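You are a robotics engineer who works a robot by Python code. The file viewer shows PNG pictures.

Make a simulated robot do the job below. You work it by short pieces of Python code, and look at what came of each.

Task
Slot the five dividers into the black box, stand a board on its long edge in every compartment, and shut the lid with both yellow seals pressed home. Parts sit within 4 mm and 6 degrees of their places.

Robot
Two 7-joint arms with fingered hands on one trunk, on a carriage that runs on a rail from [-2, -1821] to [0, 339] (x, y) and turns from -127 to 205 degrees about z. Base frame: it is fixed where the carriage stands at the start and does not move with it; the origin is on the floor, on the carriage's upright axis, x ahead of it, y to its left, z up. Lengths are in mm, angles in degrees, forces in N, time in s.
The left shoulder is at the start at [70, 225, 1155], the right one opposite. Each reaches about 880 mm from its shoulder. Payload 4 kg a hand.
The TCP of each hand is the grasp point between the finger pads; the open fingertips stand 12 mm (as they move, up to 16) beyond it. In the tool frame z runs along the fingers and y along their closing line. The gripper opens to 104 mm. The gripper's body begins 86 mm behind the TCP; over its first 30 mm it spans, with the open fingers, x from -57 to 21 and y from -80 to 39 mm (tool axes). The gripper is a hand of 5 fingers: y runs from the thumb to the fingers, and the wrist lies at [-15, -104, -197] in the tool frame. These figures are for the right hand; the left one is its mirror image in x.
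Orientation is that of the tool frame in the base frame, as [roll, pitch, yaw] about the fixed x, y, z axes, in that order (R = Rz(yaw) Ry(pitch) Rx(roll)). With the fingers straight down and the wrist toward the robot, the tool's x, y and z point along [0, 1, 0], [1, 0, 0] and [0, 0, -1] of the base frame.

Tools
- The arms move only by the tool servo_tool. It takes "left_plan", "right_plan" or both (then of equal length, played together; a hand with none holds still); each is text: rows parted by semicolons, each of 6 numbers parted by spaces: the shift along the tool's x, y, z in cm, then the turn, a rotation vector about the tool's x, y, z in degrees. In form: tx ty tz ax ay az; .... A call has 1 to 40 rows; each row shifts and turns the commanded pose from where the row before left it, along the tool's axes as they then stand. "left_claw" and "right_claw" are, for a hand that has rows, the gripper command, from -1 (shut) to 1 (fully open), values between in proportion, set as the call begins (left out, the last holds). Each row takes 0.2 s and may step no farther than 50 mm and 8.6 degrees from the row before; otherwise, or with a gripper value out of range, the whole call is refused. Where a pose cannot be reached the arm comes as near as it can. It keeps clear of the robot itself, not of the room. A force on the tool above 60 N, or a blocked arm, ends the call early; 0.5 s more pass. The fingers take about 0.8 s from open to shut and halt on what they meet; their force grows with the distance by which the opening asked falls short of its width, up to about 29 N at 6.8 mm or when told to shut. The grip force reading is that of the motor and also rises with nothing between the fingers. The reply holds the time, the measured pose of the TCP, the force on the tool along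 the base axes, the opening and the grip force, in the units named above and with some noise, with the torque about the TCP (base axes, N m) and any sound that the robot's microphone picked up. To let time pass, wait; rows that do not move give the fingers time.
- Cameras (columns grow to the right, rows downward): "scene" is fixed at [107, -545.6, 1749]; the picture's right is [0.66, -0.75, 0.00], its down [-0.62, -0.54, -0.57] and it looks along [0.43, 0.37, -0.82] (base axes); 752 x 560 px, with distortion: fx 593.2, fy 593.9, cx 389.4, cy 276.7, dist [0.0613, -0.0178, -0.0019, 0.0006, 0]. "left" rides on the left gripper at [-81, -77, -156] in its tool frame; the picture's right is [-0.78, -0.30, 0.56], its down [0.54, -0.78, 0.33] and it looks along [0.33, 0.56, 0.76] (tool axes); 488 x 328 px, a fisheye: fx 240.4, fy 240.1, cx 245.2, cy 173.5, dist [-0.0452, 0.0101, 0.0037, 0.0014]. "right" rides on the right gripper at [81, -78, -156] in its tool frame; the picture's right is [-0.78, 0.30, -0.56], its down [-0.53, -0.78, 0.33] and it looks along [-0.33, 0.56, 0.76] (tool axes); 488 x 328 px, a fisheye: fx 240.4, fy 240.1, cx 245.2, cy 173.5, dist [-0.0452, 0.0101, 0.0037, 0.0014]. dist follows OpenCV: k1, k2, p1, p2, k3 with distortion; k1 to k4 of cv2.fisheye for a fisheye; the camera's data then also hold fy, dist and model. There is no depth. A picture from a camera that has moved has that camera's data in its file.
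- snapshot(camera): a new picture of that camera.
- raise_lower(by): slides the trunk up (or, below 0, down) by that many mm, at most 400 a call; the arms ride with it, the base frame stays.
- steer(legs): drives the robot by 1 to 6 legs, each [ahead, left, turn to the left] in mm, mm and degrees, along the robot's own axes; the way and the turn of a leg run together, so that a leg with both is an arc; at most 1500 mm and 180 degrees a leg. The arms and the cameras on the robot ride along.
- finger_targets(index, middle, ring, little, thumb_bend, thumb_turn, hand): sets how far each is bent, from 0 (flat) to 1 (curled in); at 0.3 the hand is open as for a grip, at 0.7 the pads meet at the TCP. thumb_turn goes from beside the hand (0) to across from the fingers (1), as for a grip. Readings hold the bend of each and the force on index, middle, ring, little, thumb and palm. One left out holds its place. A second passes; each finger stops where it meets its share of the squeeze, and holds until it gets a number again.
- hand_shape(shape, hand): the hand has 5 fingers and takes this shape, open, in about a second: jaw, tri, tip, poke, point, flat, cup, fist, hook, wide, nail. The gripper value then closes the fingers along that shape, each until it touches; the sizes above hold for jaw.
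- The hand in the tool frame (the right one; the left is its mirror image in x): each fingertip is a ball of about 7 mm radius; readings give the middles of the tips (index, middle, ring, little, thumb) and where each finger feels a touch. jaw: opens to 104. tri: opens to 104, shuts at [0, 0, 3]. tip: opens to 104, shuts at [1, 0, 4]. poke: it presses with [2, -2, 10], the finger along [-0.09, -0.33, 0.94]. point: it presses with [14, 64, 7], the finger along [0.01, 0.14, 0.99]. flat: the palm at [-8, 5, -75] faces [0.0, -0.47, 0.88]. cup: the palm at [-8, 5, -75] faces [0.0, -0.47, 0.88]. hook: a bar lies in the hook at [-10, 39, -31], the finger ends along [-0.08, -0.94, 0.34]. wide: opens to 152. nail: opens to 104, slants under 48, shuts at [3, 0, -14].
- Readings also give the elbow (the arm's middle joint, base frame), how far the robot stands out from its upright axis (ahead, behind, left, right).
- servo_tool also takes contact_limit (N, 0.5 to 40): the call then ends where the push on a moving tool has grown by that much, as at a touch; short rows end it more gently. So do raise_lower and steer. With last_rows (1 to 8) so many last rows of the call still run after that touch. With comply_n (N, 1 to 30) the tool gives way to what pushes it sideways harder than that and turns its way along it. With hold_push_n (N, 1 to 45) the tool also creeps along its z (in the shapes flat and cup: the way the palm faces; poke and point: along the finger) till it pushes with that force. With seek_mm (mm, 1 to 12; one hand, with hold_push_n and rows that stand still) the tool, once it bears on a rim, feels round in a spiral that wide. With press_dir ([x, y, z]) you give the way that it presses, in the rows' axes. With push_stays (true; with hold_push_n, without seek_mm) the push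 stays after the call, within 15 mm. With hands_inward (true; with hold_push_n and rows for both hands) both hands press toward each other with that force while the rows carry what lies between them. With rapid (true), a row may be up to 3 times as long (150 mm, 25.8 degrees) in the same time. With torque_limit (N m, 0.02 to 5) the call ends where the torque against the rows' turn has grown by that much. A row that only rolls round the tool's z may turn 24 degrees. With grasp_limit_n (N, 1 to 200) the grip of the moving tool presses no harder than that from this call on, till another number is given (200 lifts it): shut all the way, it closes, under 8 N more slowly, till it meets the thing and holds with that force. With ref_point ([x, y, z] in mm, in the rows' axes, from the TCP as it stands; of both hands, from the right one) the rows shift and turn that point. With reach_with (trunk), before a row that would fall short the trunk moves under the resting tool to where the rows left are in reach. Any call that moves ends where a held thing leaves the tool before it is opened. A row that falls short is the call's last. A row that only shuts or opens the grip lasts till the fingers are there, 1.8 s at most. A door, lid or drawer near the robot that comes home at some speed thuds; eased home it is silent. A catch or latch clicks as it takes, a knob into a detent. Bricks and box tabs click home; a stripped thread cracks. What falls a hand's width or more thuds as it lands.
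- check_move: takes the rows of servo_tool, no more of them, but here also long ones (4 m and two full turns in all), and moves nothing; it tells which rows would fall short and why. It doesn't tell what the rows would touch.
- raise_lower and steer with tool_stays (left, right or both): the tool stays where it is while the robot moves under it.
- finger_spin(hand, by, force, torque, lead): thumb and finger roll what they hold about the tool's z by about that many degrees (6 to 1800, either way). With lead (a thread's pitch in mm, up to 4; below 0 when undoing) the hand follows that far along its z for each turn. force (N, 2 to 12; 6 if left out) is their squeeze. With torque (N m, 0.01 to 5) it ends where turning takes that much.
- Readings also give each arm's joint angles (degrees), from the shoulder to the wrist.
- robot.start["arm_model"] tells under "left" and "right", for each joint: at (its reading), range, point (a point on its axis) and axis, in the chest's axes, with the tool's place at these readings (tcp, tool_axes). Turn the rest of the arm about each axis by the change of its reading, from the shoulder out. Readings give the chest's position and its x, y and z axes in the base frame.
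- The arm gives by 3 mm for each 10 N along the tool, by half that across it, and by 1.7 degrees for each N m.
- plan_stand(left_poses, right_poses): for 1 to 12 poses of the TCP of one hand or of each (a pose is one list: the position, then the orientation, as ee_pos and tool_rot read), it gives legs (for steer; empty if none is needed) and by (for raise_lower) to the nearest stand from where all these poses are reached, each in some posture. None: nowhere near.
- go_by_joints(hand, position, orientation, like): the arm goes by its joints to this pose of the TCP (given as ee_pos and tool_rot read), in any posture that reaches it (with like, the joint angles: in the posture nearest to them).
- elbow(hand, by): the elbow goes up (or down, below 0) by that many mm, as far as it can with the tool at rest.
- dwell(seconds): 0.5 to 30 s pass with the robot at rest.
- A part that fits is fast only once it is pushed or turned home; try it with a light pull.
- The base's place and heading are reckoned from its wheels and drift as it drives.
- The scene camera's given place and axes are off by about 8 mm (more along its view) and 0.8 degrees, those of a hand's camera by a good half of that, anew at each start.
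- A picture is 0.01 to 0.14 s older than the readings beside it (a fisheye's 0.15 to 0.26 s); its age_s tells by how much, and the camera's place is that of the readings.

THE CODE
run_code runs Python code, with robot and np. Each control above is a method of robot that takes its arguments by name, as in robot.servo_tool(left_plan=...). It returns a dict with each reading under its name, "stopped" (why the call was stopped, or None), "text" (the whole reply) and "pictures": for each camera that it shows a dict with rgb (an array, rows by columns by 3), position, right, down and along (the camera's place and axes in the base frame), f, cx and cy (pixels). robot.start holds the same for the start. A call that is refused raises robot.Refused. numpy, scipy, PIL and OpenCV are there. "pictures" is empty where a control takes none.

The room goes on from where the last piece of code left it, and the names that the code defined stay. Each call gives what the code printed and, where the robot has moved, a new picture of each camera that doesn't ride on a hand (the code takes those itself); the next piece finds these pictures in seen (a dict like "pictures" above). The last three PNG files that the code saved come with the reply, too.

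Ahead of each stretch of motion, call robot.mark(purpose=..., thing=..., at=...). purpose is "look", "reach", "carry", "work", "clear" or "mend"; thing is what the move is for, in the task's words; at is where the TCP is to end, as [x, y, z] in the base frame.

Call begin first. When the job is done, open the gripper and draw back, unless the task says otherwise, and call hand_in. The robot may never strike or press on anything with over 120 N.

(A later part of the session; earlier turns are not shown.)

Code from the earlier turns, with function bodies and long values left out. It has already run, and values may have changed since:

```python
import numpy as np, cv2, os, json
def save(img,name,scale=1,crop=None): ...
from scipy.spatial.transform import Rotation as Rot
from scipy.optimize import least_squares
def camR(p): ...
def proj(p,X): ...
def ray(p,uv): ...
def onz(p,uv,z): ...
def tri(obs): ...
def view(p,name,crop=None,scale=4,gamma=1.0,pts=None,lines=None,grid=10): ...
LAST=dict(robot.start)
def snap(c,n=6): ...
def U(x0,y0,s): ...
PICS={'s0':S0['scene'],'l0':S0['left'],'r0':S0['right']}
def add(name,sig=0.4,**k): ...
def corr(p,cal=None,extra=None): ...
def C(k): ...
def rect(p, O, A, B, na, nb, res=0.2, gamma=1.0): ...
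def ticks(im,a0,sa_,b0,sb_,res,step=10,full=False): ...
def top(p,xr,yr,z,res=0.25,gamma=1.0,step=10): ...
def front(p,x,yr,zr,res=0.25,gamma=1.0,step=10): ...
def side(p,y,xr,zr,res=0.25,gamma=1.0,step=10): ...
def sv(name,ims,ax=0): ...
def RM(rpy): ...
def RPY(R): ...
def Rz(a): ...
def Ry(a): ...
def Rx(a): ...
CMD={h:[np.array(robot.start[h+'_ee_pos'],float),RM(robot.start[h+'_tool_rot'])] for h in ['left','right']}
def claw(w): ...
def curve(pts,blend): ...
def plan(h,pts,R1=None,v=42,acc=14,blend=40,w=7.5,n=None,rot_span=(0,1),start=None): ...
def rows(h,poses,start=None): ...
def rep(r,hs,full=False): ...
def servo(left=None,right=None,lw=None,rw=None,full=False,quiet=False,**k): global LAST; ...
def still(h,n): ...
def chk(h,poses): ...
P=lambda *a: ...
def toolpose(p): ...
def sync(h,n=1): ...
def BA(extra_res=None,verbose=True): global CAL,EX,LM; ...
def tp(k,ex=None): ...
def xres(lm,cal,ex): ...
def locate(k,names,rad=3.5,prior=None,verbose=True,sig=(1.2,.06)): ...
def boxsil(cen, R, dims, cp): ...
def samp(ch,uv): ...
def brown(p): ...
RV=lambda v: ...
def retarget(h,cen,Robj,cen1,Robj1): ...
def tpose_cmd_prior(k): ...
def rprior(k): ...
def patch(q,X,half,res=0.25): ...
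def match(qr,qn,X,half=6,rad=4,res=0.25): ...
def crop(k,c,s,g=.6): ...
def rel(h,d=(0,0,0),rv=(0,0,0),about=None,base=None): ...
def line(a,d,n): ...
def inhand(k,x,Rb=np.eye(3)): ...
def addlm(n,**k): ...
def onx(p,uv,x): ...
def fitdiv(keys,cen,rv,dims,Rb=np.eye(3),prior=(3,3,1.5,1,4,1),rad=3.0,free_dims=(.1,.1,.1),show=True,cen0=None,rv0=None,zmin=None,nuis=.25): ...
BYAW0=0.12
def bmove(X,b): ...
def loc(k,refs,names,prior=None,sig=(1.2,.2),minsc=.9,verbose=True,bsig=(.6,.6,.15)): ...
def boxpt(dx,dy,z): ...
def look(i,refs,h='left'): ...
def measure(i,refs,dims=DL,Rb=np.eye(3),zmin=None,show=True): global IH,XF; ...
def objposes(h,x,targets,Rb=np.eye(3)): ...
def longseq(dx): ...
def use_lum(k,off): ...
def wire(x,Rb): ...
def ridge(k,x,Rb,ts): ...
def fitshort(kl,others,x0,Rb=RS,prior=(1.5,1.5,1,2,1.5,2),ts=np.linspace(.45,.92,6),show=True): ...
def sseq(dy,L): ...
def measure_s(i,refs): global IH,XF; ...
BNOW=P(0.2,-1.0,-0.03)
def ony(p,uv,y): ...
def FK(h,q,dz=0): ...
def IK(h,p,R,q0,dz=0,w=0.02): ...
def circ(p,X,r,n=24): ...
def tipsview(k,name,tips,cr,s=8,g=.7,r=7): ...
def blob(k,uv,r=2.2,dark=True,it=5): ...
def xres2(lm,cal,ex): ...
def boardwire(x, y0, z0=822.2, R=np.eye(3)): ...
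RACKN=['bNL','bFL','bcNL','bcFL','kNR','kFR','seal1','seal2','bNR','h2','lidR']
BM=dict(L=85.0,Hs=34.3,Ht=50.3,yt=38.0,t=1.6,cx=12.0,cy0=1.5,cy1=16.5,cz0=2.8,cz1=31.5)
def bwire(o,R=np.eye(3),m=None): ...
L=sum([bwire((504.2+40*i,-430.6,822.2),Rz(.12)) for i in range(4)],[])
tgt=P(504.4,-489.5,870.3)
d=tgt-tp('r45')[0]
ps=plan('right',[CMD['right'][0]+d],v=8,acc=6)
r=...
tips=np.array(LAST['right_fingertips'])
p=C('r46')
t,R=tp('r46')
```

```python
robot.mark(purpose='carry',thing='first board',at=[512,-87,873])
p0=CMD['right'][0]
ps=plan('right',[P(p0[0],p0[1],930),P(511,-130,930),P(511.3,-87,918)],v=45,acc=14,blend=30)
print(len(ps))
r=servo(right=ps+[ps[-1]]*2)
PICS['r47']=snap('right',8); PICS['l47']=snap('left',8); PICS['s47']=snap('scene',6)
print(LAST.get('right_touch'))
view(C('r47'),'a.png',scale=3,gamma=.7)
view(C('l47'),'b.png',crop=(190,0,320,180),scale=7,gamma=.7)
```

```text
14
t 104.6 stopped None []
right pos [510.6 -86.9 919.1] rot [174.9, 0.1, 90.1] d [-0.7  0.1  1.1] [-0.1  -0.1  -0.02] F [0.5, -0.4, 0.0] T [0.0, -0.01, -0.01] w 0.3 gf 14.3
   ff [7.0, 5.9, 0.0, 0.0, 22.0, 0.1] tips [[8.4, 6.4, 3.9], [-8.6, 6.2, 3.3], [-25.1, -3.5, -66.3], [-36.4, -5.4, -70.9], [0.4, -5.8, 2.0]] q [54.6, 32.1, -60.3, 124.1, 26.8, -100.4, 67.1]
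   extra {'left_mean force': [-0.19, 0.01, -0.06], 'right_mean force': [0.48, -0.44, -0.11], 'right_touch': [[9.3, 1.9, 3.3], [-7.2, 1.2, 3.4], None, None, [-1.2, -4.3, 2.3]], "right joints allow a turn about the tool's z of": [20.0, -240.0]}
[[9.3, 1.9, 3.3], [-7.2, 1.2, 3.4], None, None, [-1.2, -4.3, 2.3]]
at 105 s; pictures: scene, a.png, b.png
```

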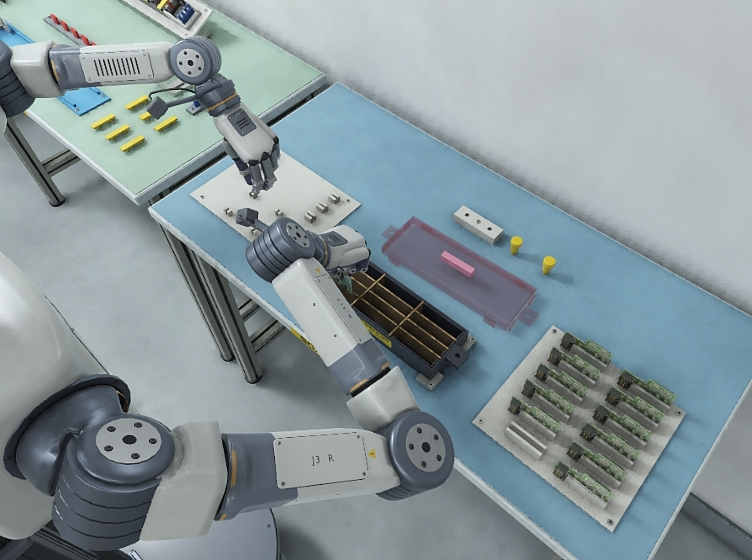

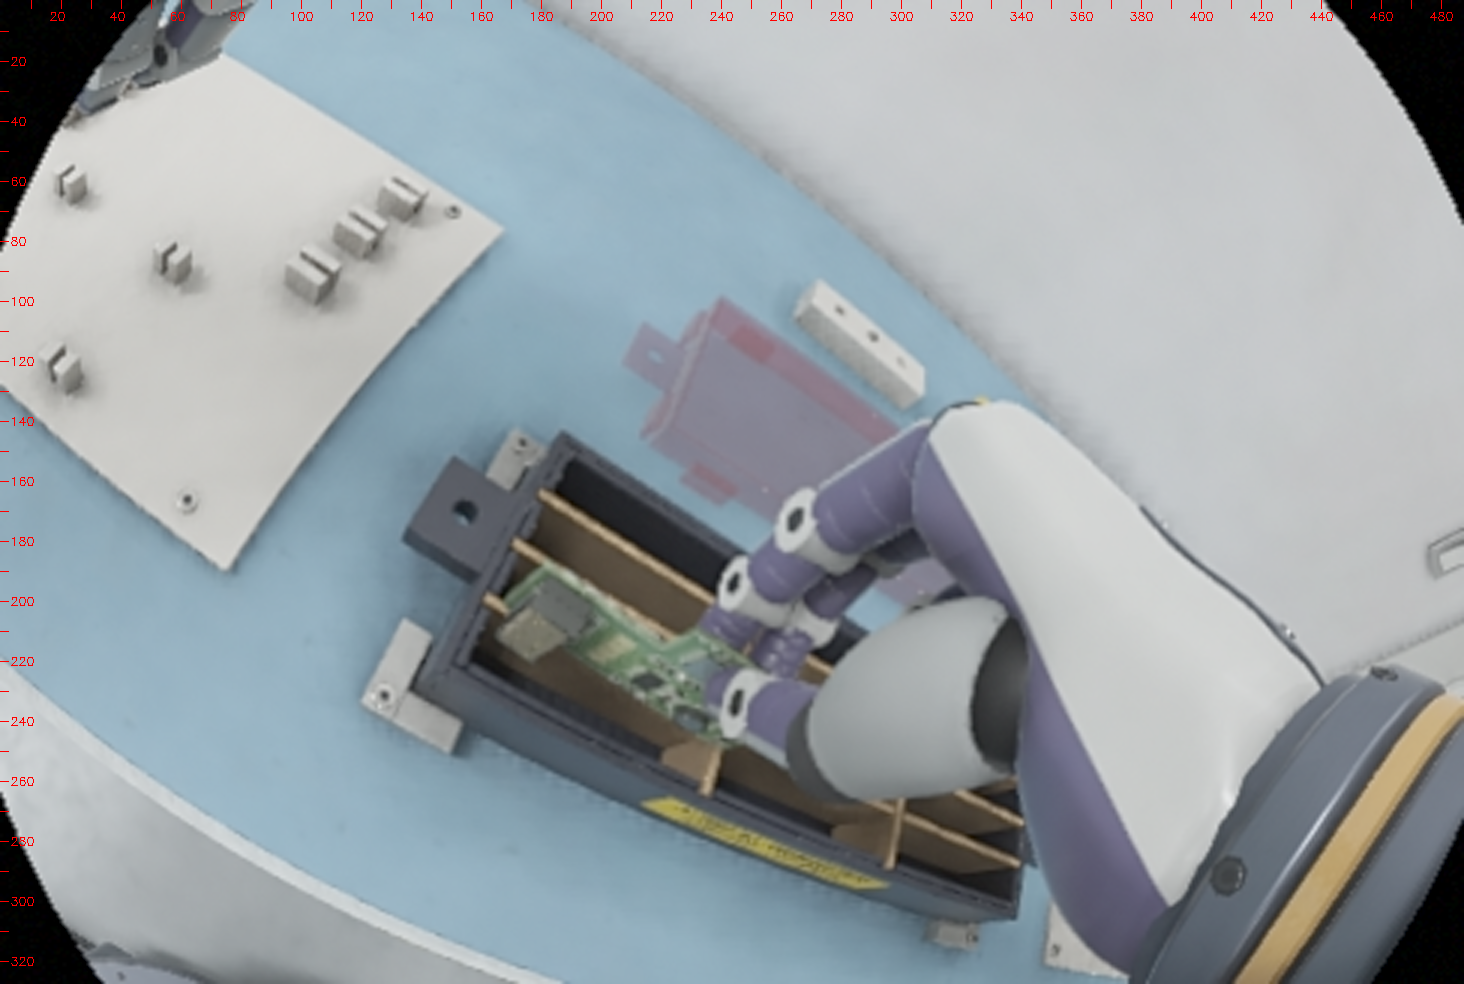

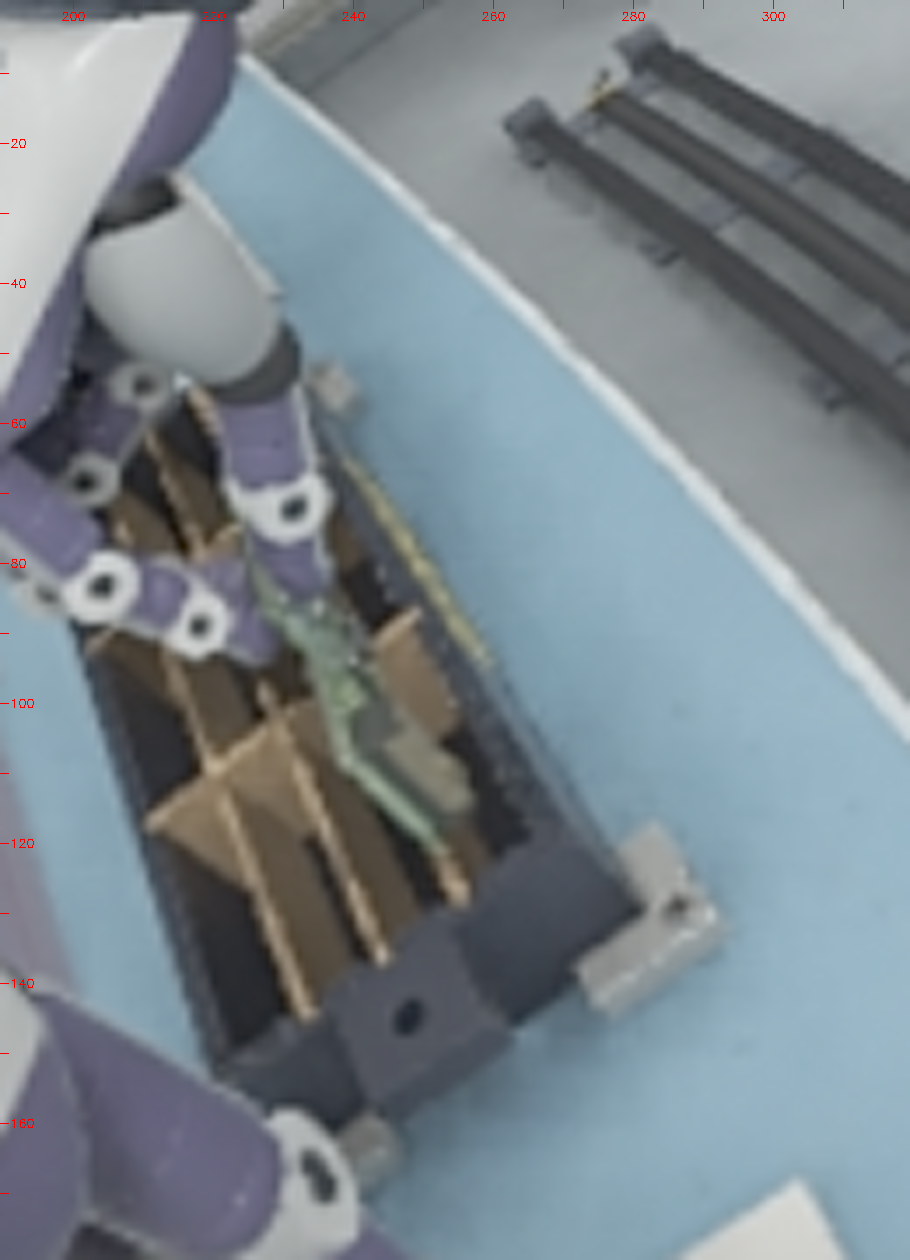

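```python
NL=['kNL','kFL','earL','boxFL','boxNL','dNR','dcNR','dcFR','h1','h2','blkFL','labL','labR','kNLe','kNR','bNL','lidL','bFL','bcNL','bcFL','seal1','seal2']
loc('r47',['r0','l4','l26','l34','l41','r44'],NL,minsc=.85)
loc('l47',['l4','l26','l34','l41','l42','r0','r47'],NL,minsc=.85)
t46,R46=tp('r46'); t,R=tp('r47')
o46=P(505.2,-431.2,822.2); oin=R46.T@(o46-t46); Rin=R46.T@Rz(.12)
o=t+R@oin; Rb=R@Rin; print(o)
BM.update(L=84.0,cx=11.3,cy0=2.7,cy1=16.3,cz1=31.0,yt=37.6)
view(C('r47'),'a.png',crop=(150,175,270,265),scale=12,gamma=.7,lines=bwire(o,Rb))
view(C('r47'),'b.png',crop=(150,175,270,265),scale=12,gamma=.7)
view(C('l47'),'c.png',crop=(210,65,275,135),scale=16,gamma=.7,lines=bwire(o,Rb))
```

```text
r47 [-0.49  1.51  1.11  0.02  0.02 -0.14] [0.29 0.37 0.48] box [ 0.29 -0.58 -0.03] [0.32 0.24 0.13] n 11 {'earL': [-0.1, 1.1], 'dcFR': [-0.5, -0.2], 'labL': [-2.0, -0.3]}
  true tcp [510.85 -85.37 918.61] vs cmd [-0.45  1.63  0.61] [-0.1  -0.13 -0.13]
l47 [-2.   -0.11 -0.13  0.09 -0.22 -0.28] [0.72 0.74 0.91] box [ 0.22 -1.23  0.06] [0.35 0.48 0.12] n 8 {'earL': [-0.1, -1.5], 'dcNR': [0.7, 0.8], 'blkFL': [-0.7, -0.3], 'labL': [0.7, 0.2], 'bcNL': [-0.3, 0.7]}
  true tcp [529.65 152.1  959.66] vs cmd [-0.35  2.1  -0.34] [-0.21  0.15 -0.37]
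[510.63261797 -28.50924621 871.36212058]
at 105 s; pictures: a.png, b.png, c.png
```

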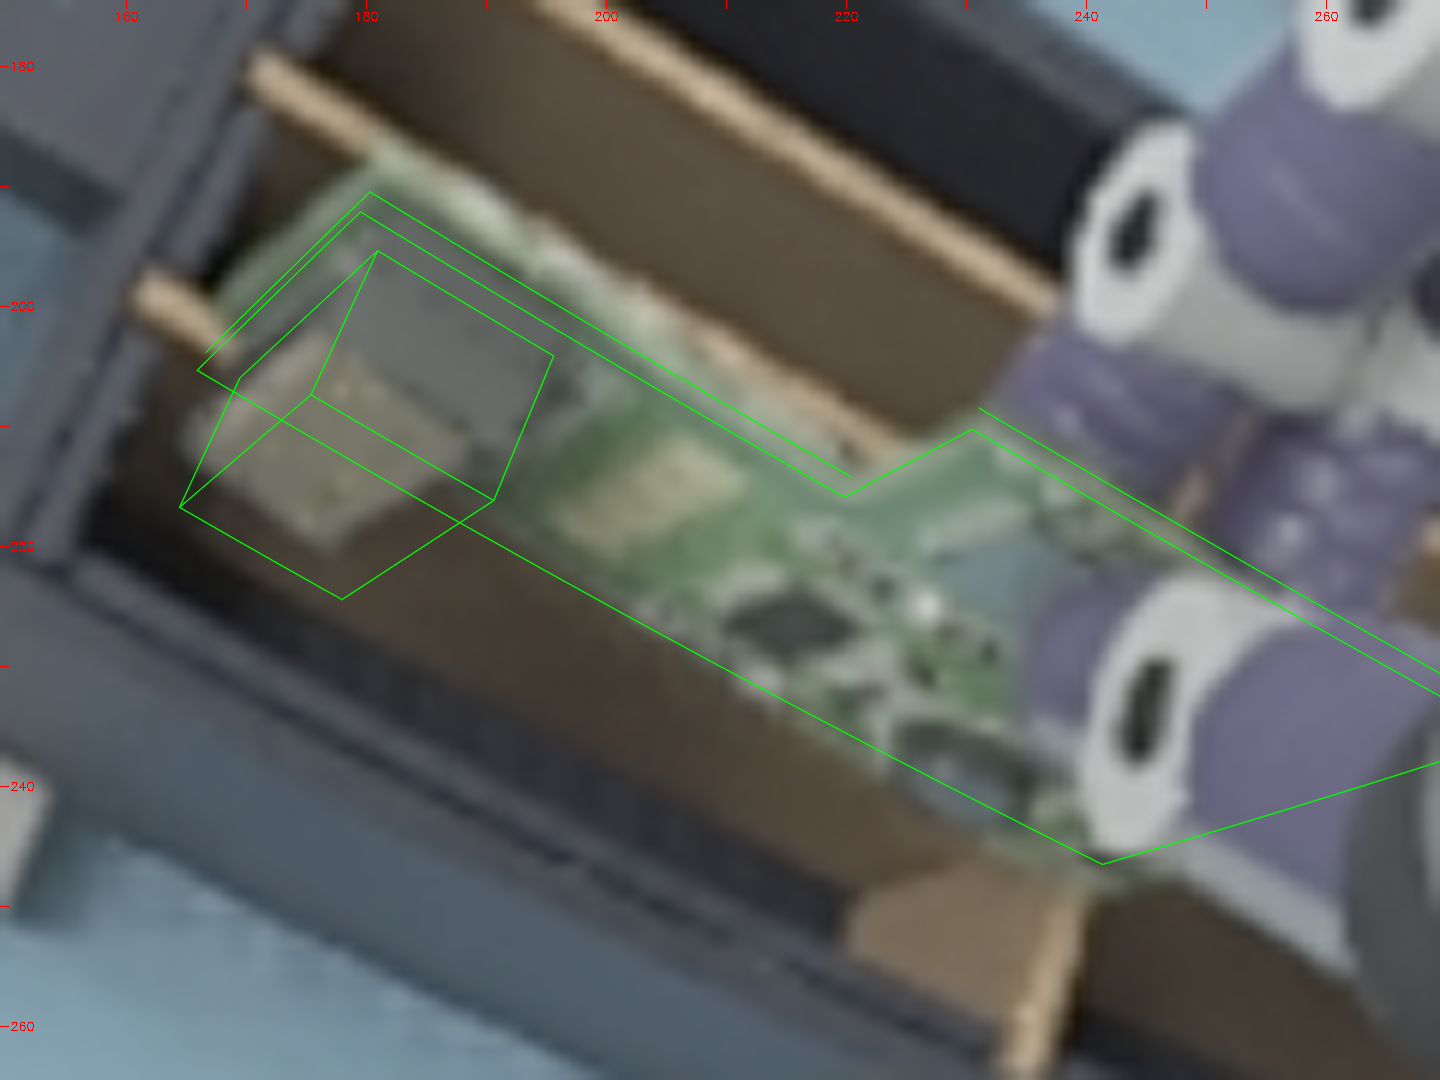

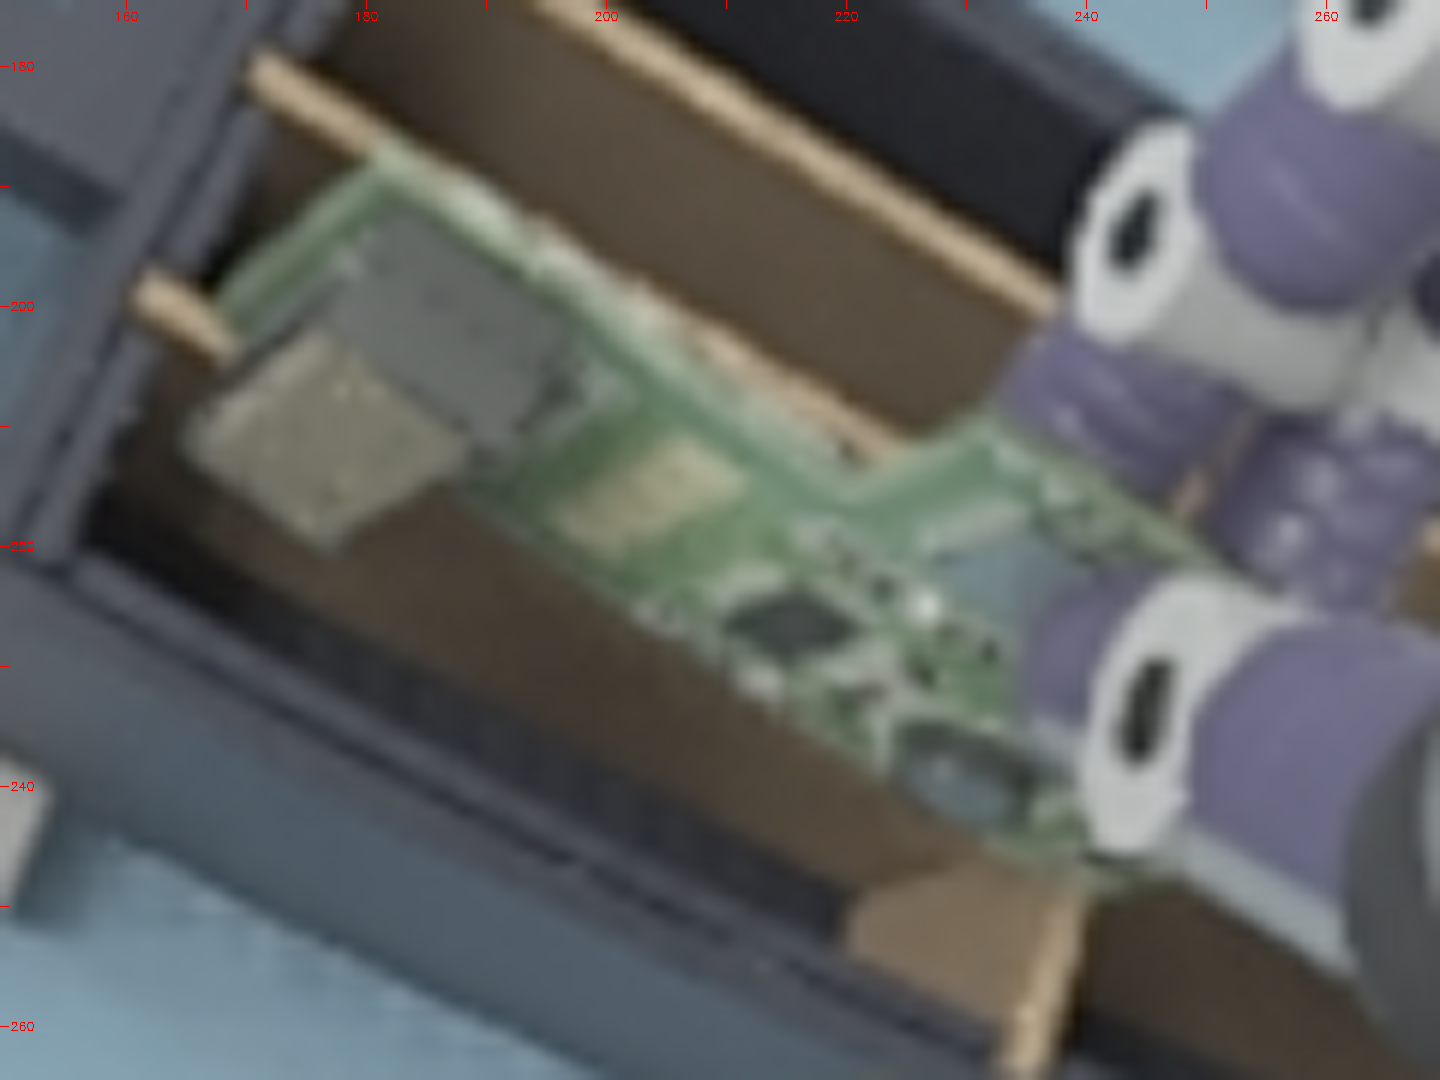

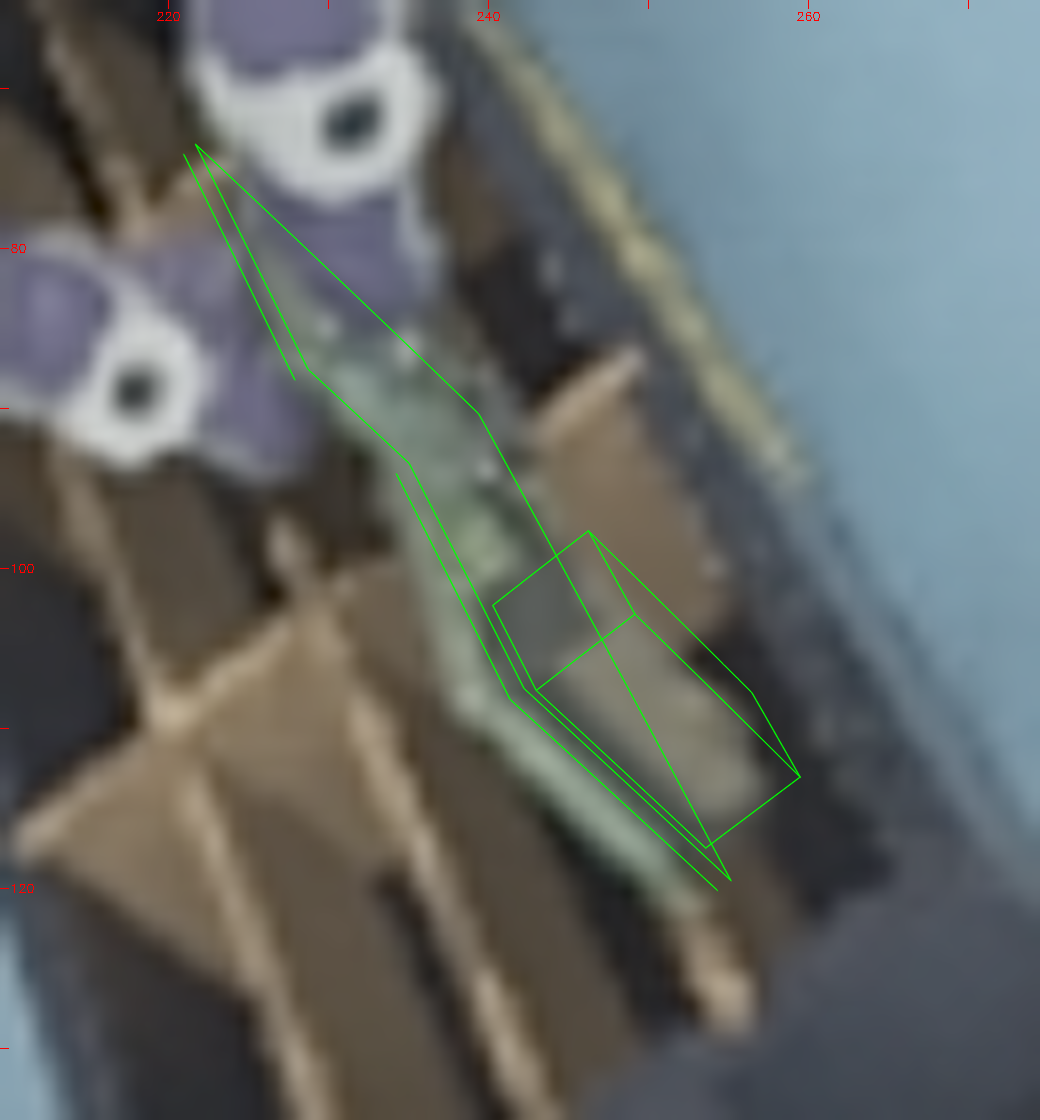

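```python
def bpts(m):
    X=-m['t']/2-m['cx']
    return dict(top=P(0,0,m['Hs']),bot=P(0,0,0),inn=P(0,-m['yt'],m['Hs']),tab=P(0,-m['yt'],m['Ht']),far=P(0,-m['L'],m['Ht']),fb=P(-.8,-m['L'],0),
      cFBL=P(X,-m['cy0'],m['cz0']),cFBR=P(X,-m['cy1'],m['cz0']),cTBL=P(-.8,-m['cy0'],m['cz1']),cTFL=P(X,-m['cy0'],m['cz1']),cTFR=P(X,-m['cy1'],m['cz1']),cTBR=P(-.8,-m['cy1'],m['cz1']))
OB=[('h','r47',dict(top=(181.0,187.5),bot=(167.5,200.5),inn=(220.2,215.4),tab=(231.9,210.0),fb=(242.5,249.0),cFBL=(164.5,211.2),cFBR=(176.9,220.8),cTBL=(182.5,191.6),cTFL=(176.6,201.6),cTFR=(190.0,212.5),cTBR=(197,201.2))),
('h','l47',dict(top=(238.4,109.0),bot=(252.5,121.3),inn=(233.9,92.3),tab=(229.2,87.0),cFBL=(257.3,114.5))),
('g','r46',dict(top=(181.35,192.05),bot=(166.05,204.75),inn=(221.75,217.55),tab=(232.05,212.75),cFBL=(165.05,216.35),cTBL=(182.05,195.75),cTFL=(175.05,206.75))),
('0','r45',dict(top=(168.05,199.55),bot=(156.75,210.05),inn=(206.05,221.75),tab=(215.35,217.05),cFBL=(155.35,220.55))),
('1','r45',dict(top=(185.85,164.05),bot=(173.35,178.25),inn=(219.75,184.75),tab=(229.25,178.25),cFBL=(172.15,187.35))),
('2','r45',dict(top=(201.35,135.35),bot=(188.55,150.55),inn=(230.75,155.35),tab=(239.35,148.75),cFBL=(186.95,157.85))),
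('0','r44',dict(top=(154.9,213.6),bot=(148.0,220.7),tab=(194.0,228.8),far=(232.2,249.9),cFBL=(146.3,230.1))),
('1','r44',dict(tab=(207.4,195.5),far=(241.2,216.2),bot=(161.8,192.5),cFBL=(160.5,200.7)))]
keys=['L','Hs','Ht','yt','cx','cy0','cy1','cz0','cz1']
def un(x):
    m=dict(BM); m.update(dict(zip(keys,x[:9]))); 
    po={'h':(x[9:12],RV(x[12:15])),'g':(P(x[15],x[16],x[23]),RV((0,x[17],x[18])))}
    for i in range(3): po[str(i)]=(P(x[19]+40*i,x[20]+.084*i,x[23]),RV((0,x[21],x[22])))
    return m,po
def f(x):
    m,po=un(x); B=bpts(m); r=[]
    for b,k,d in OB:
        o,Rr=po[b]; r.append(((proj(C(k),[o+Rr@B[n] for n in d])-np.array(list(d.values())))/.5).ravel())
    r.append([(x[23]-822.2)/.7,(x[22]-.12)/.5,x[21]/2])
    t,R=tp('r47'); t6,R6=tp('r46'); g=po['g'][1].T@(t6+R6@P(0,0,3)-po['g'][0]); h_=po['h'][1].T@(t+R@P(0,0,3)-po['h'][0]); r.append((g-h_)/.6)
    return np.concatenate(r)
x0=np.r_[[BM[k] for k in keys],514,-28.5,871.4,0,0,-4,505.2,-431.2,0,0,504,-431,0,.12,822.2]
s=least_squares(f,x0,loss='soft_l1'); sd=np.sqrt(np.diag(np.linalg.inv(s.jac.T@s.jac)))
m,po=un(s.x); print({k:round(m[k],1) for k in keys},sd[:9].round(1)); print('h',s.x[9:15].round(2),sd[9:15].round(2)); print('g',s.x[15:19].round(2),'rack',s.x[19:].round(2),sd[19:].round(2),s.cost)
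B=bpts(m)
for b,k,d in OB:
    o,Rr=po[b]; print(b,k,{n:(proj(C(k),o+Rr@B[n])[0]-d[n]).round(1).tolist() for n in d})
print({n:(po['h'][0]+po['h'][1]@B[n]).round(1).tolist() for n in B})
def comp(dx,dy,z=860.8):
    x0=dx-9.5 if dx>-30 else -43.35; x1=dx+9.5 if dx<30 else 43.35
    y0=dy-44.1; y1=dy+44.1
    return [boxpt(x0,y0,z),boxpt(x1,y0,z),boxpt(x1,y1,z),boxpt(x0,y1,z),boxpt(x0,y0,z)]
CL=[comp(dx,dy) for dx in(-33,-11,11,33) for dy in (91.2,0,-91.2)]
view(C('r47'),'a.png',crop=(135,150,270,275),scale=10,gamma=.55,lines=bwire(*po['h'],m)+CL)
view(C('l47'),'c.png',crop=(205,65,280,155),scale=13,gamma=.6,lines=bwire(*po['h'],m)+CL)
```

```text
{'L': np.float64(83.9), 'Hs': np.float64(34.8), 'Ht': np.float64(50.9), 'yt': np.float64(38.2), 'cx': np.float64(10.8), 'cy0': np.float64(2.5), 'cy1': np.float64(16.0), 'cz0': np.float64(3.6), 'cz1': np.float64(32.5)} [0.7 0.8 0.9 0.3 0.3 0.3 0.4 0.9 1. ]
h [514.19 -27.77 872.61   0.55  -1.44  -4.87] [0.45 0.41 0.81 0.63 0.69 0.49]
g [ 505.1  -431.77   -1.02   -1.88] rack [ 504.13 -430.94   -1.38    0.03  822.69] [0.39 0.19 0.71 0.36 0.66] 30.21357284447382
h r47 {'top': [0.5, 0.0], 'bot': [0.1, 0.0], 'inn': [0.5, -0.0], 'tab': [-0.4, 0.1], 'fb': [-2.8, 0.2], 'cFBL': [0.4, 0.3], 'cFBR': [0.7, -0.5], 'cTBL': [0.0, -0.4], 'cTFL': [-0.6, 0.5], 'cTFR': [0.5, -0.3], 'cTBR': [-0.5, 0.0]}
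h l47 {'top': [1.4, -0.4], 'bot': [0.1, -0.2], 'inn': [0.6, 0.7], 'tab': [-0.9, -0.2], 'cFBL': [0.1, 0.2]}
g r46 {'top': [-0.7, -0.0], 'bot': [0.9, 0.1], 'inn': [-0.5, 0.1], 'tab': [-0.1, -0.4], 'cFBL': [-0.1, -0.1], 'cTBL': [-0.1, -0.2], 'cTFL': [1.0, 0.3]}
0 r45 {'top': [-0.2, -0.3], 'bot': [0.3, -0.1], 'inn': [0.1, -0.3], 'tab': [-0.4, 0.0], 'cFBL': [-0.1, 0.2]}
1 r45 {'top': [-0.0, -0.4], 'bot': [-0.1, -0.4], 'inn': [-0.0, 0.6], 'tab': [-0.6, 0.9], 'cFBL': [-0.3, -0.5]}
2 r45 {'top': [-0.0, -0.3], 'bot': [-0.7, 0.2], 'inn': [0.5, 0.2], 'tab': [0.5, -0.2], 'cFBL': [-0.1, 0.2]}
0 r44 {'top': [0.4, -0.1], 'bot': [-0.1, 0.2], 'tab': [0.1, 0.2], 'far': [0.2, -1.1], 'cFBL': [-0.0, 0.2]}
1 r44 {'tab': [-0.1, 0.3], 'far': [0.8, 0.0], 'bot': [0.2, 0.1], 'cFBL': [0.1, 0.1]}
{'top': [513.3, -28.1, 907.4], 'bot': [514.2, -27.8, 872.6], 'inn': [510.1, -66.2, 907.0], 'tab': [509.7, -66.3, 923.1], 'far': [505.8, -111.8, 922.6], 'fb': [506.3, -111.3, 871.7], 'cFBL': [502.3, -29.3, 875.9], 'cFBR': [501.2, -42.7, 875.7], 'cTBL': [512.4, -30.5, 905.0], 'cTFL': [501.6, -29.6, 904.7], 'cTFR': [500.4, -43.0, 904.6], 'cTBR': [511.2, -43.9, 904.9]}
at 105 s; pictures: a.png, c.png
```

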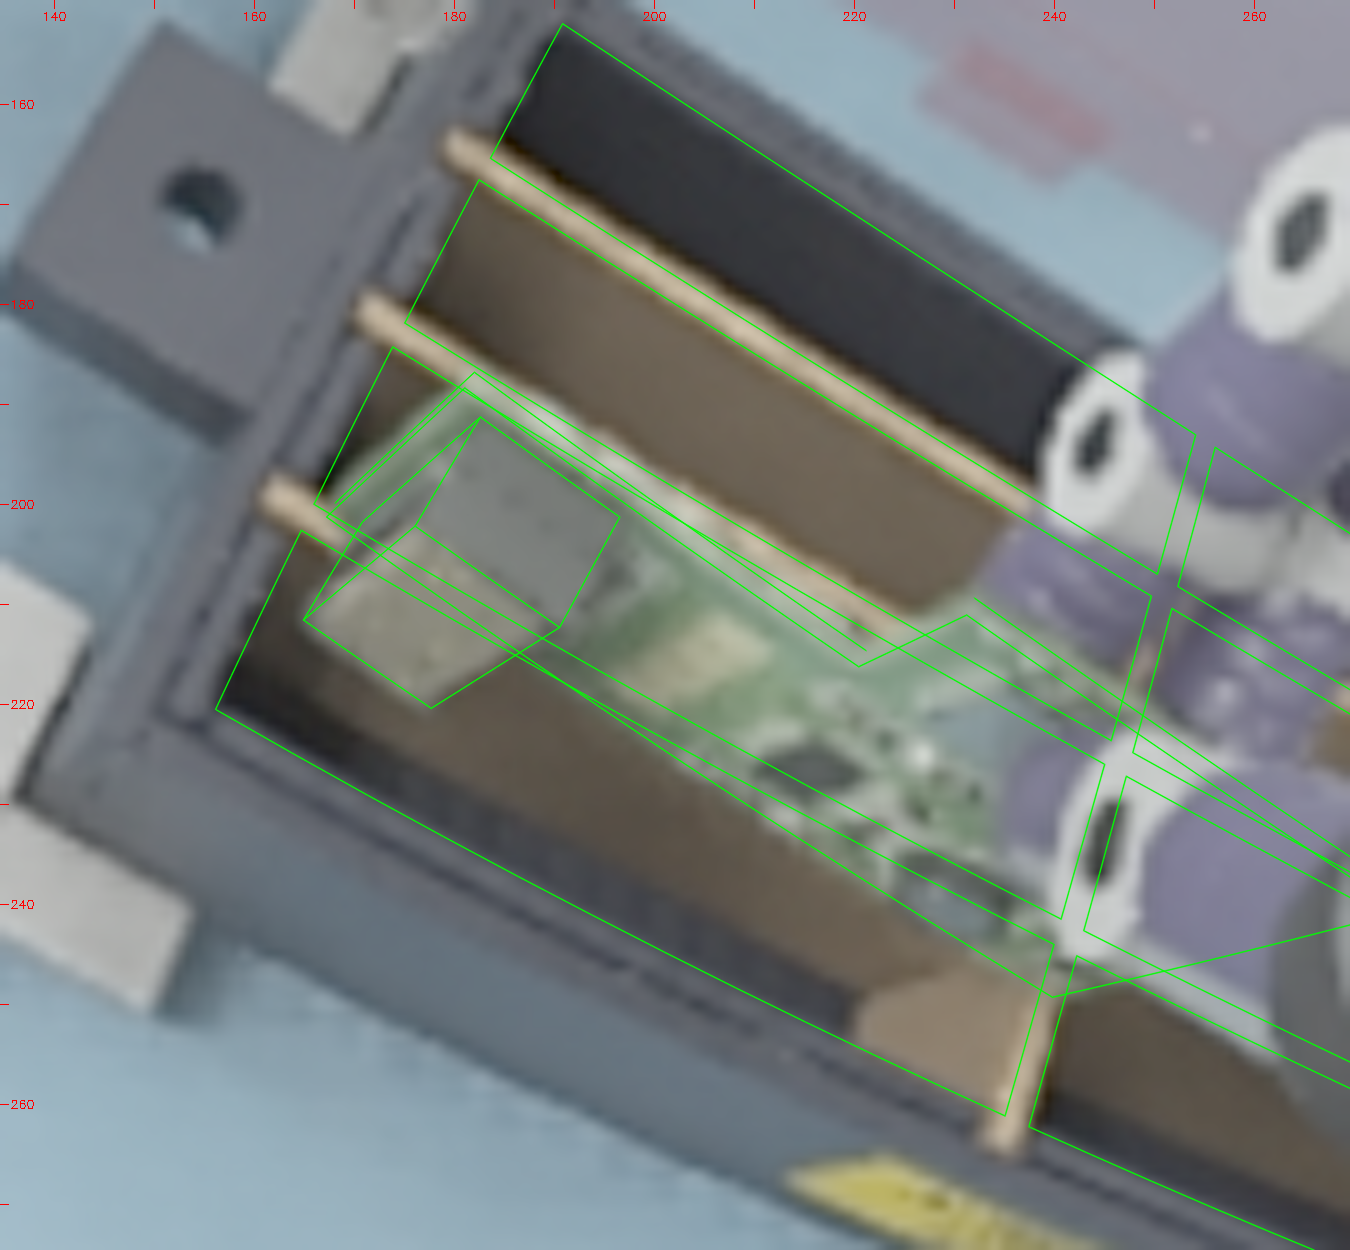

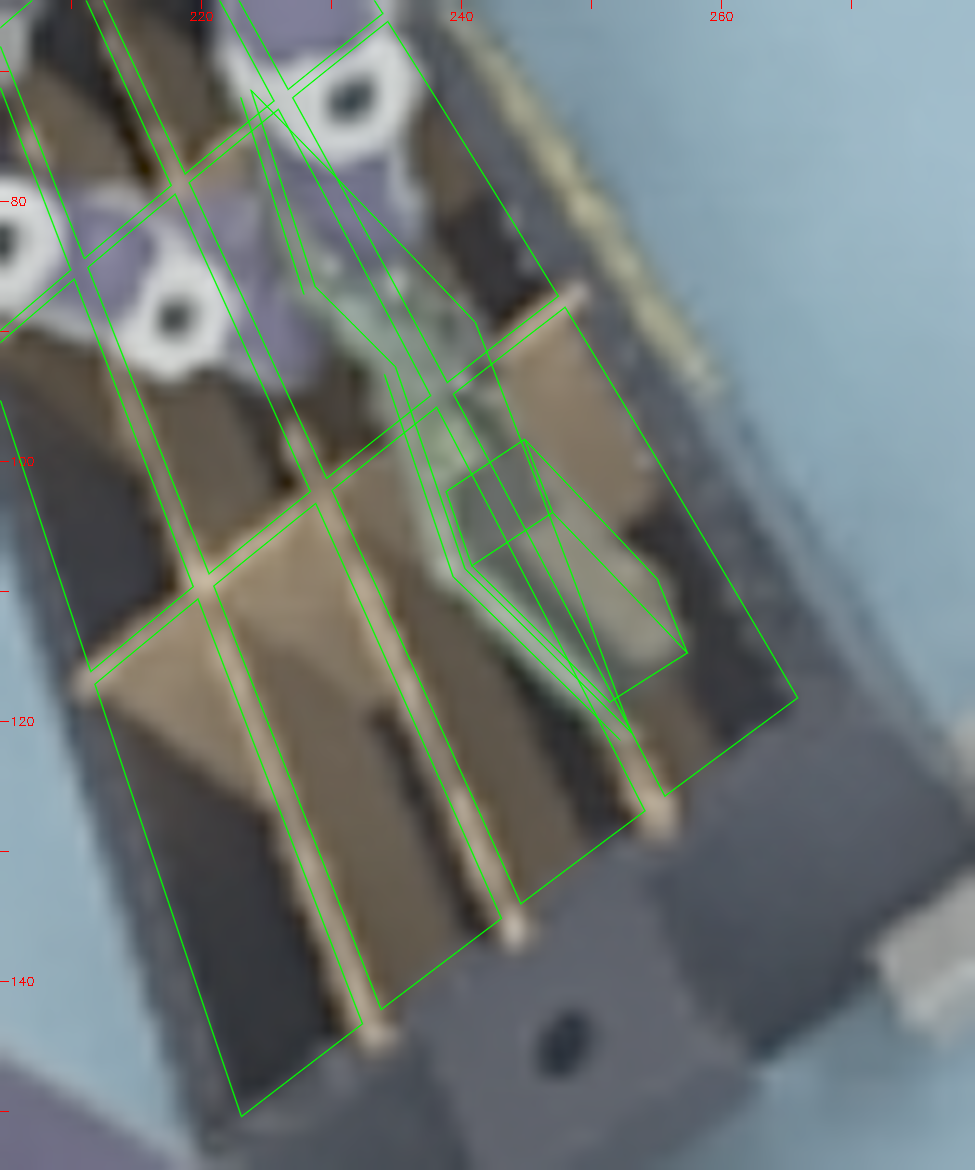

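```python
BM=dict(m); BP=bpts(BM)
from scipy.ndimage import map_coordinates, gaussian_filter
def mktemplate(k,o,Rb,poly,step=.7):
    p=C(k); poly=np.array(poly,np.float32); pts=[]
    c=Rb.T@(p['position']-o)
    lo=P(-.8-BM['cx'],-BM['cy1'],BM['cz0']); hi=P(-.8,-BM['cy0'],BM['cz1'])
    uv=[(u,v) for u in np.arange(poly[:,0].min(),poly[:,0].max(),step) for v in np.arange(poly[:,1].min(),poly[:,1].max(),step) if cv2.pointPolygonTest(poly,(float(u),float(v)),False)>0]
    for a in uv:
        d=np.array(ray(p,a)).ravel()[-3:]; d=Rb.T@d
        t0=np.minimum((lo-c)/d,(hi-c)/d).max(); t1=np.maximum((lo-c)/d,(hi-c)/d).min()
        t=t0 if t0<t1+1.5 else (-.8-c[0])/d[0]
        pts.append(c+t*d)
    return dict(k=k,X=np.array(pts),uv=np.array(uv))
def feat(k,s):
    im=np.log(PICS[k]['rgb'].astype(np.float32)+12)
    F=np.stack([im.mean(2),2.5*(im[...,1]-im[...,0]),2.5*(im[...,0]-im[...,2])],-1)
    return np.stack([gaussian_filter(F[...,i],s) for i in range(3)],-1)
def samp(F,uv): return np.stack([map_coordinates(F[...,i],[uv[:,1],uv[:,0]],order=1,mode='nearest') for i in range(3)],-1)
def U12(pts): return [(150+(x+.5)/12-.5,175+(y+.5)/12-.5) for x,y in pts]
poly=U12([(380,165),(620,315),(845,485),(985,425),(1120,520),(1130,555),(1015,620),(1000,720),(1040,790),(1050,840),(985,830),(700,635),(450,470),(328,535),(200,438),(262,345),(245,300)])
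TPL=mktemplate('r47',*po['h'],poly); print(len(TPL['X']))
GRIP=po['h'][1].T@(tp('r47')[0]+tp('r47')[1]@P(0,0,3)-po['h'][0]); print('grip in board',GRIP)
RIN=tp('r47')[1].T@po['h'][1]
def bfit(k,grip=None,T=None,verbose=True,R0=None):
    T=TPL if T is None else T; g0=GRIP if grip is None else grip
    t,R=tp(k); p=C(k); pc=t+R@P(0,0,3); Rb0=R@RIN if R0 is None else R0
    def pose(x):
        Rb=RV(x[3:])@Rb0; return pc-Rb@(g0+x[:3]),Rb
    uv0=T['uv']; A=np.c_[np.ones(len(uv0)),(uv0-uv0.mean(0))/40]; Pj=np.linalg.pinv(A)
    def nrm(a):
        a=a-A@(Pj@a); return a/np.sqrt((a**2).sum(1).mean())
    sg=np.array([.4,2,1.2,2.5,4,5]); best=None
    Fs={s:(nrm(samp(feat(T['k'],s),uv0)),feat(k,s)) for s in (1.6,.8,.4)}
    def res(x,s):
        o,Rb=pose(x); return np.r_[(nrm(samp(Fs[s][1],proj(p,o+T['X']@Rb.T)))-Fs[s][0]).ravel()*.6,x/sg]
    cand=sorted([(np.sum(res(np.array([0,dy,0,0,b,c]),1.6)**2),dy,b,c) for dy in(-2,0,2) for b in(-6,-3,0,3,6) for c in(-6,-3,0,3,6)])[:3]
    for _,dy,b,c in cand:
        x=np.array([0,dy,0,0,b,c],float)
        for s in (1.6,.8,.4):
            q=least_squares(res,x,args=(s,),loss='soft_l1',f_scale=.5,diff_step=None,x_scale=1,max_nfev=25,jac=lambda x,s:np.stack([(res(x+e*.1,s)-res(x-e*.1,s))/.2 for e in np.eye(6)],1)); x=q.x
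        if best is None or q.cost<best.cost: best=q
    o,Rb=pose(best.x); ncc=1-np.sum(best.fun[:-6]**2)/.36/len(uv0)/2
    if verbose: print(k,'board o',o.round(2),'rv',np.degrees(Rot.from_matrix(Rb).as_rotvec()).round(2),'x',best.x.round(2),'ncc',round(ncc,3))
    return o,Rb
bfit('r47'); bfit('r46',R0=np.eye(3))
def btarget(dx,dy,z,g=1.7):
    wall=dx-9.5 if dx>-30 else -43.35
    return boxpt(wall+g+11.6,dy+42,z),Rz(BYAW0+BNOW[2])
print(btarget(-33,91.2,866,2.2),BNOW)
```

```text
3307
grip in board [  2.8999548  -57.18899506  43.56305491]
r47 board o [514.19 -27.77 872.61] rv [ 0.55 -1.44 -4.87] x [0. 0. 0. 0. 0. 0.] ncc 1.0
r46 board o [ 512.83 -435.    818.3 ] rv [-4.01 -9.52 -2.89] x [ 0.41  0.85  1.21 -4.01 -9.52 -2.89] ncc 0.646
(array([510.29080647, -29.84658134, 866.        ]), array([[ 0.99999877, -0.0015708 ,  0.        ],
       [ 0.0015708 ,  0.99999877,  0.        ],
       [ 0.        ,  0.        ,  1.        ]])) [ 0.2  -1.   -0.03]
at 105 s; pictures: none, as the robot has not moved
```

```python
o,Rb=po['h']; o1,R1=btarget(-33,91.2,865.5,1.9)
R1=RV((0,-.6,0))@R1
tg=retarget('right',o,Rb,o1,R1); print(tg[0],RPY(tg[1]))
ps=plan('right',[tg[0]],tg[1],n=3)
r=servo(right=ps+[ps[-1]]*2)
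PICS['r48']=snap('right',8); PICS['l48']=snap('left',8)
NB=['kNL','kFL','boxFL','boxNL','dNR','dcNR','dcFR','h1','h2','blkFL','labR','kNLe','kNR','bNL','lidL','bFL','bcNL','bcFL','seal1','seal2']
loc('r48',['r47'],NB); EX['l48']=EX['l47']+np.r_[PICS['l47']['position']-PICS['l48']['position'],0,0,0]
loc('l48',['l47'],NB,prior=EX['l48'][:6],sig=(.3,.1))
o,Rb=bfit('r48'); print(o1)
view(C('r48'),'a.png',crop=(145,170,265,275),scale=11,gamma=.55,lines=bwire(o,Rb)+CL[:1])
view(C('l48'),'b.png',crop=(215,70,280,140),scale=15,gamma=.6,lines=bwire(o,Rb)+CL[:1])
view(C('l48'),'c.png',crop=(215,70,280,140),scale=15,gamma=.6)
```

```text
[512.87763259 -88.61346021 911.4857789 ] [175.86855375   0.53755202  95.08139122]
t 105.7 stopped None []
right pos [512.7 -89.  912.2] rot [175.8, 0.4, 95.2] d [-0.2 -0.4  0.7] [ 0.14 -0.06  0.12] F [0.1, -0.6, -0.1] T [0.03, 0.01, 0.01] w 0.5 gf 15.1
   ff [6.8, 6.2, 0.1, 0.0, 21.6, 0.0] tips [[8.4, 6.4, 3.9], [-8.6, 6.2, 3.3], [-25.1, -3.5, -66.3], [-36.4, -5.4, -70.9], [0.4, -5.8, 2.0]] q [54.2, 34.1, -59.8, 123.3, 29.6, -95.5, 62.3]
   extra {'left_mean force': [0.01, 0.13, 0.0], 'right_mean force': [0.12, 0.01, -0.15], 'right_touch': [[8.8, 1.9, 2.9], [-8.6, 0.6, 3.0], None, None, [-1.4, -4.0, 2.4]], "right joints allow a turn about the tool's z of": [100.0, -230.0]}
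r48 [-0.06  0.65  0.5  -0.1  -0.02 -0.3 ] [0.27 0.4  0.34] box [ 0.32 -0.43 -0.06] [0.24 0.22 0.1 ] n 12 {'blkFL': [0.4, 0.3], 'kNLe': [-0.0, -0.4]}
  true tcp [513.67 -88.36 911.45] vs cmd [ 0.79  0.25 -0.03] [-0.05 -0.01 -0.26]
l48 [-2.03 -0.31 -0.02  0.09 -0.22 -0.28] [0.25 0.23 0.28] box [ 0.12 -0.82 -0.01] [0.28 0.32 0.1 ] n 12 {}
  true tcp [529.61 152.09 959.68] vs cmd [-0.39  2.09 -0.32] [-0.22  0.17 -0.36]
r48 board o [511.18 -31.2  864.94] rv [ 0.12 -0.22  0.12] x [-0.14  0.1   0.06  0.08  0.25  0.17] ncc 0.935
[509.99080684 -29.84705258 865.5       ]
at 106 s; pictures: scene, a.png, b.png, c.png
```

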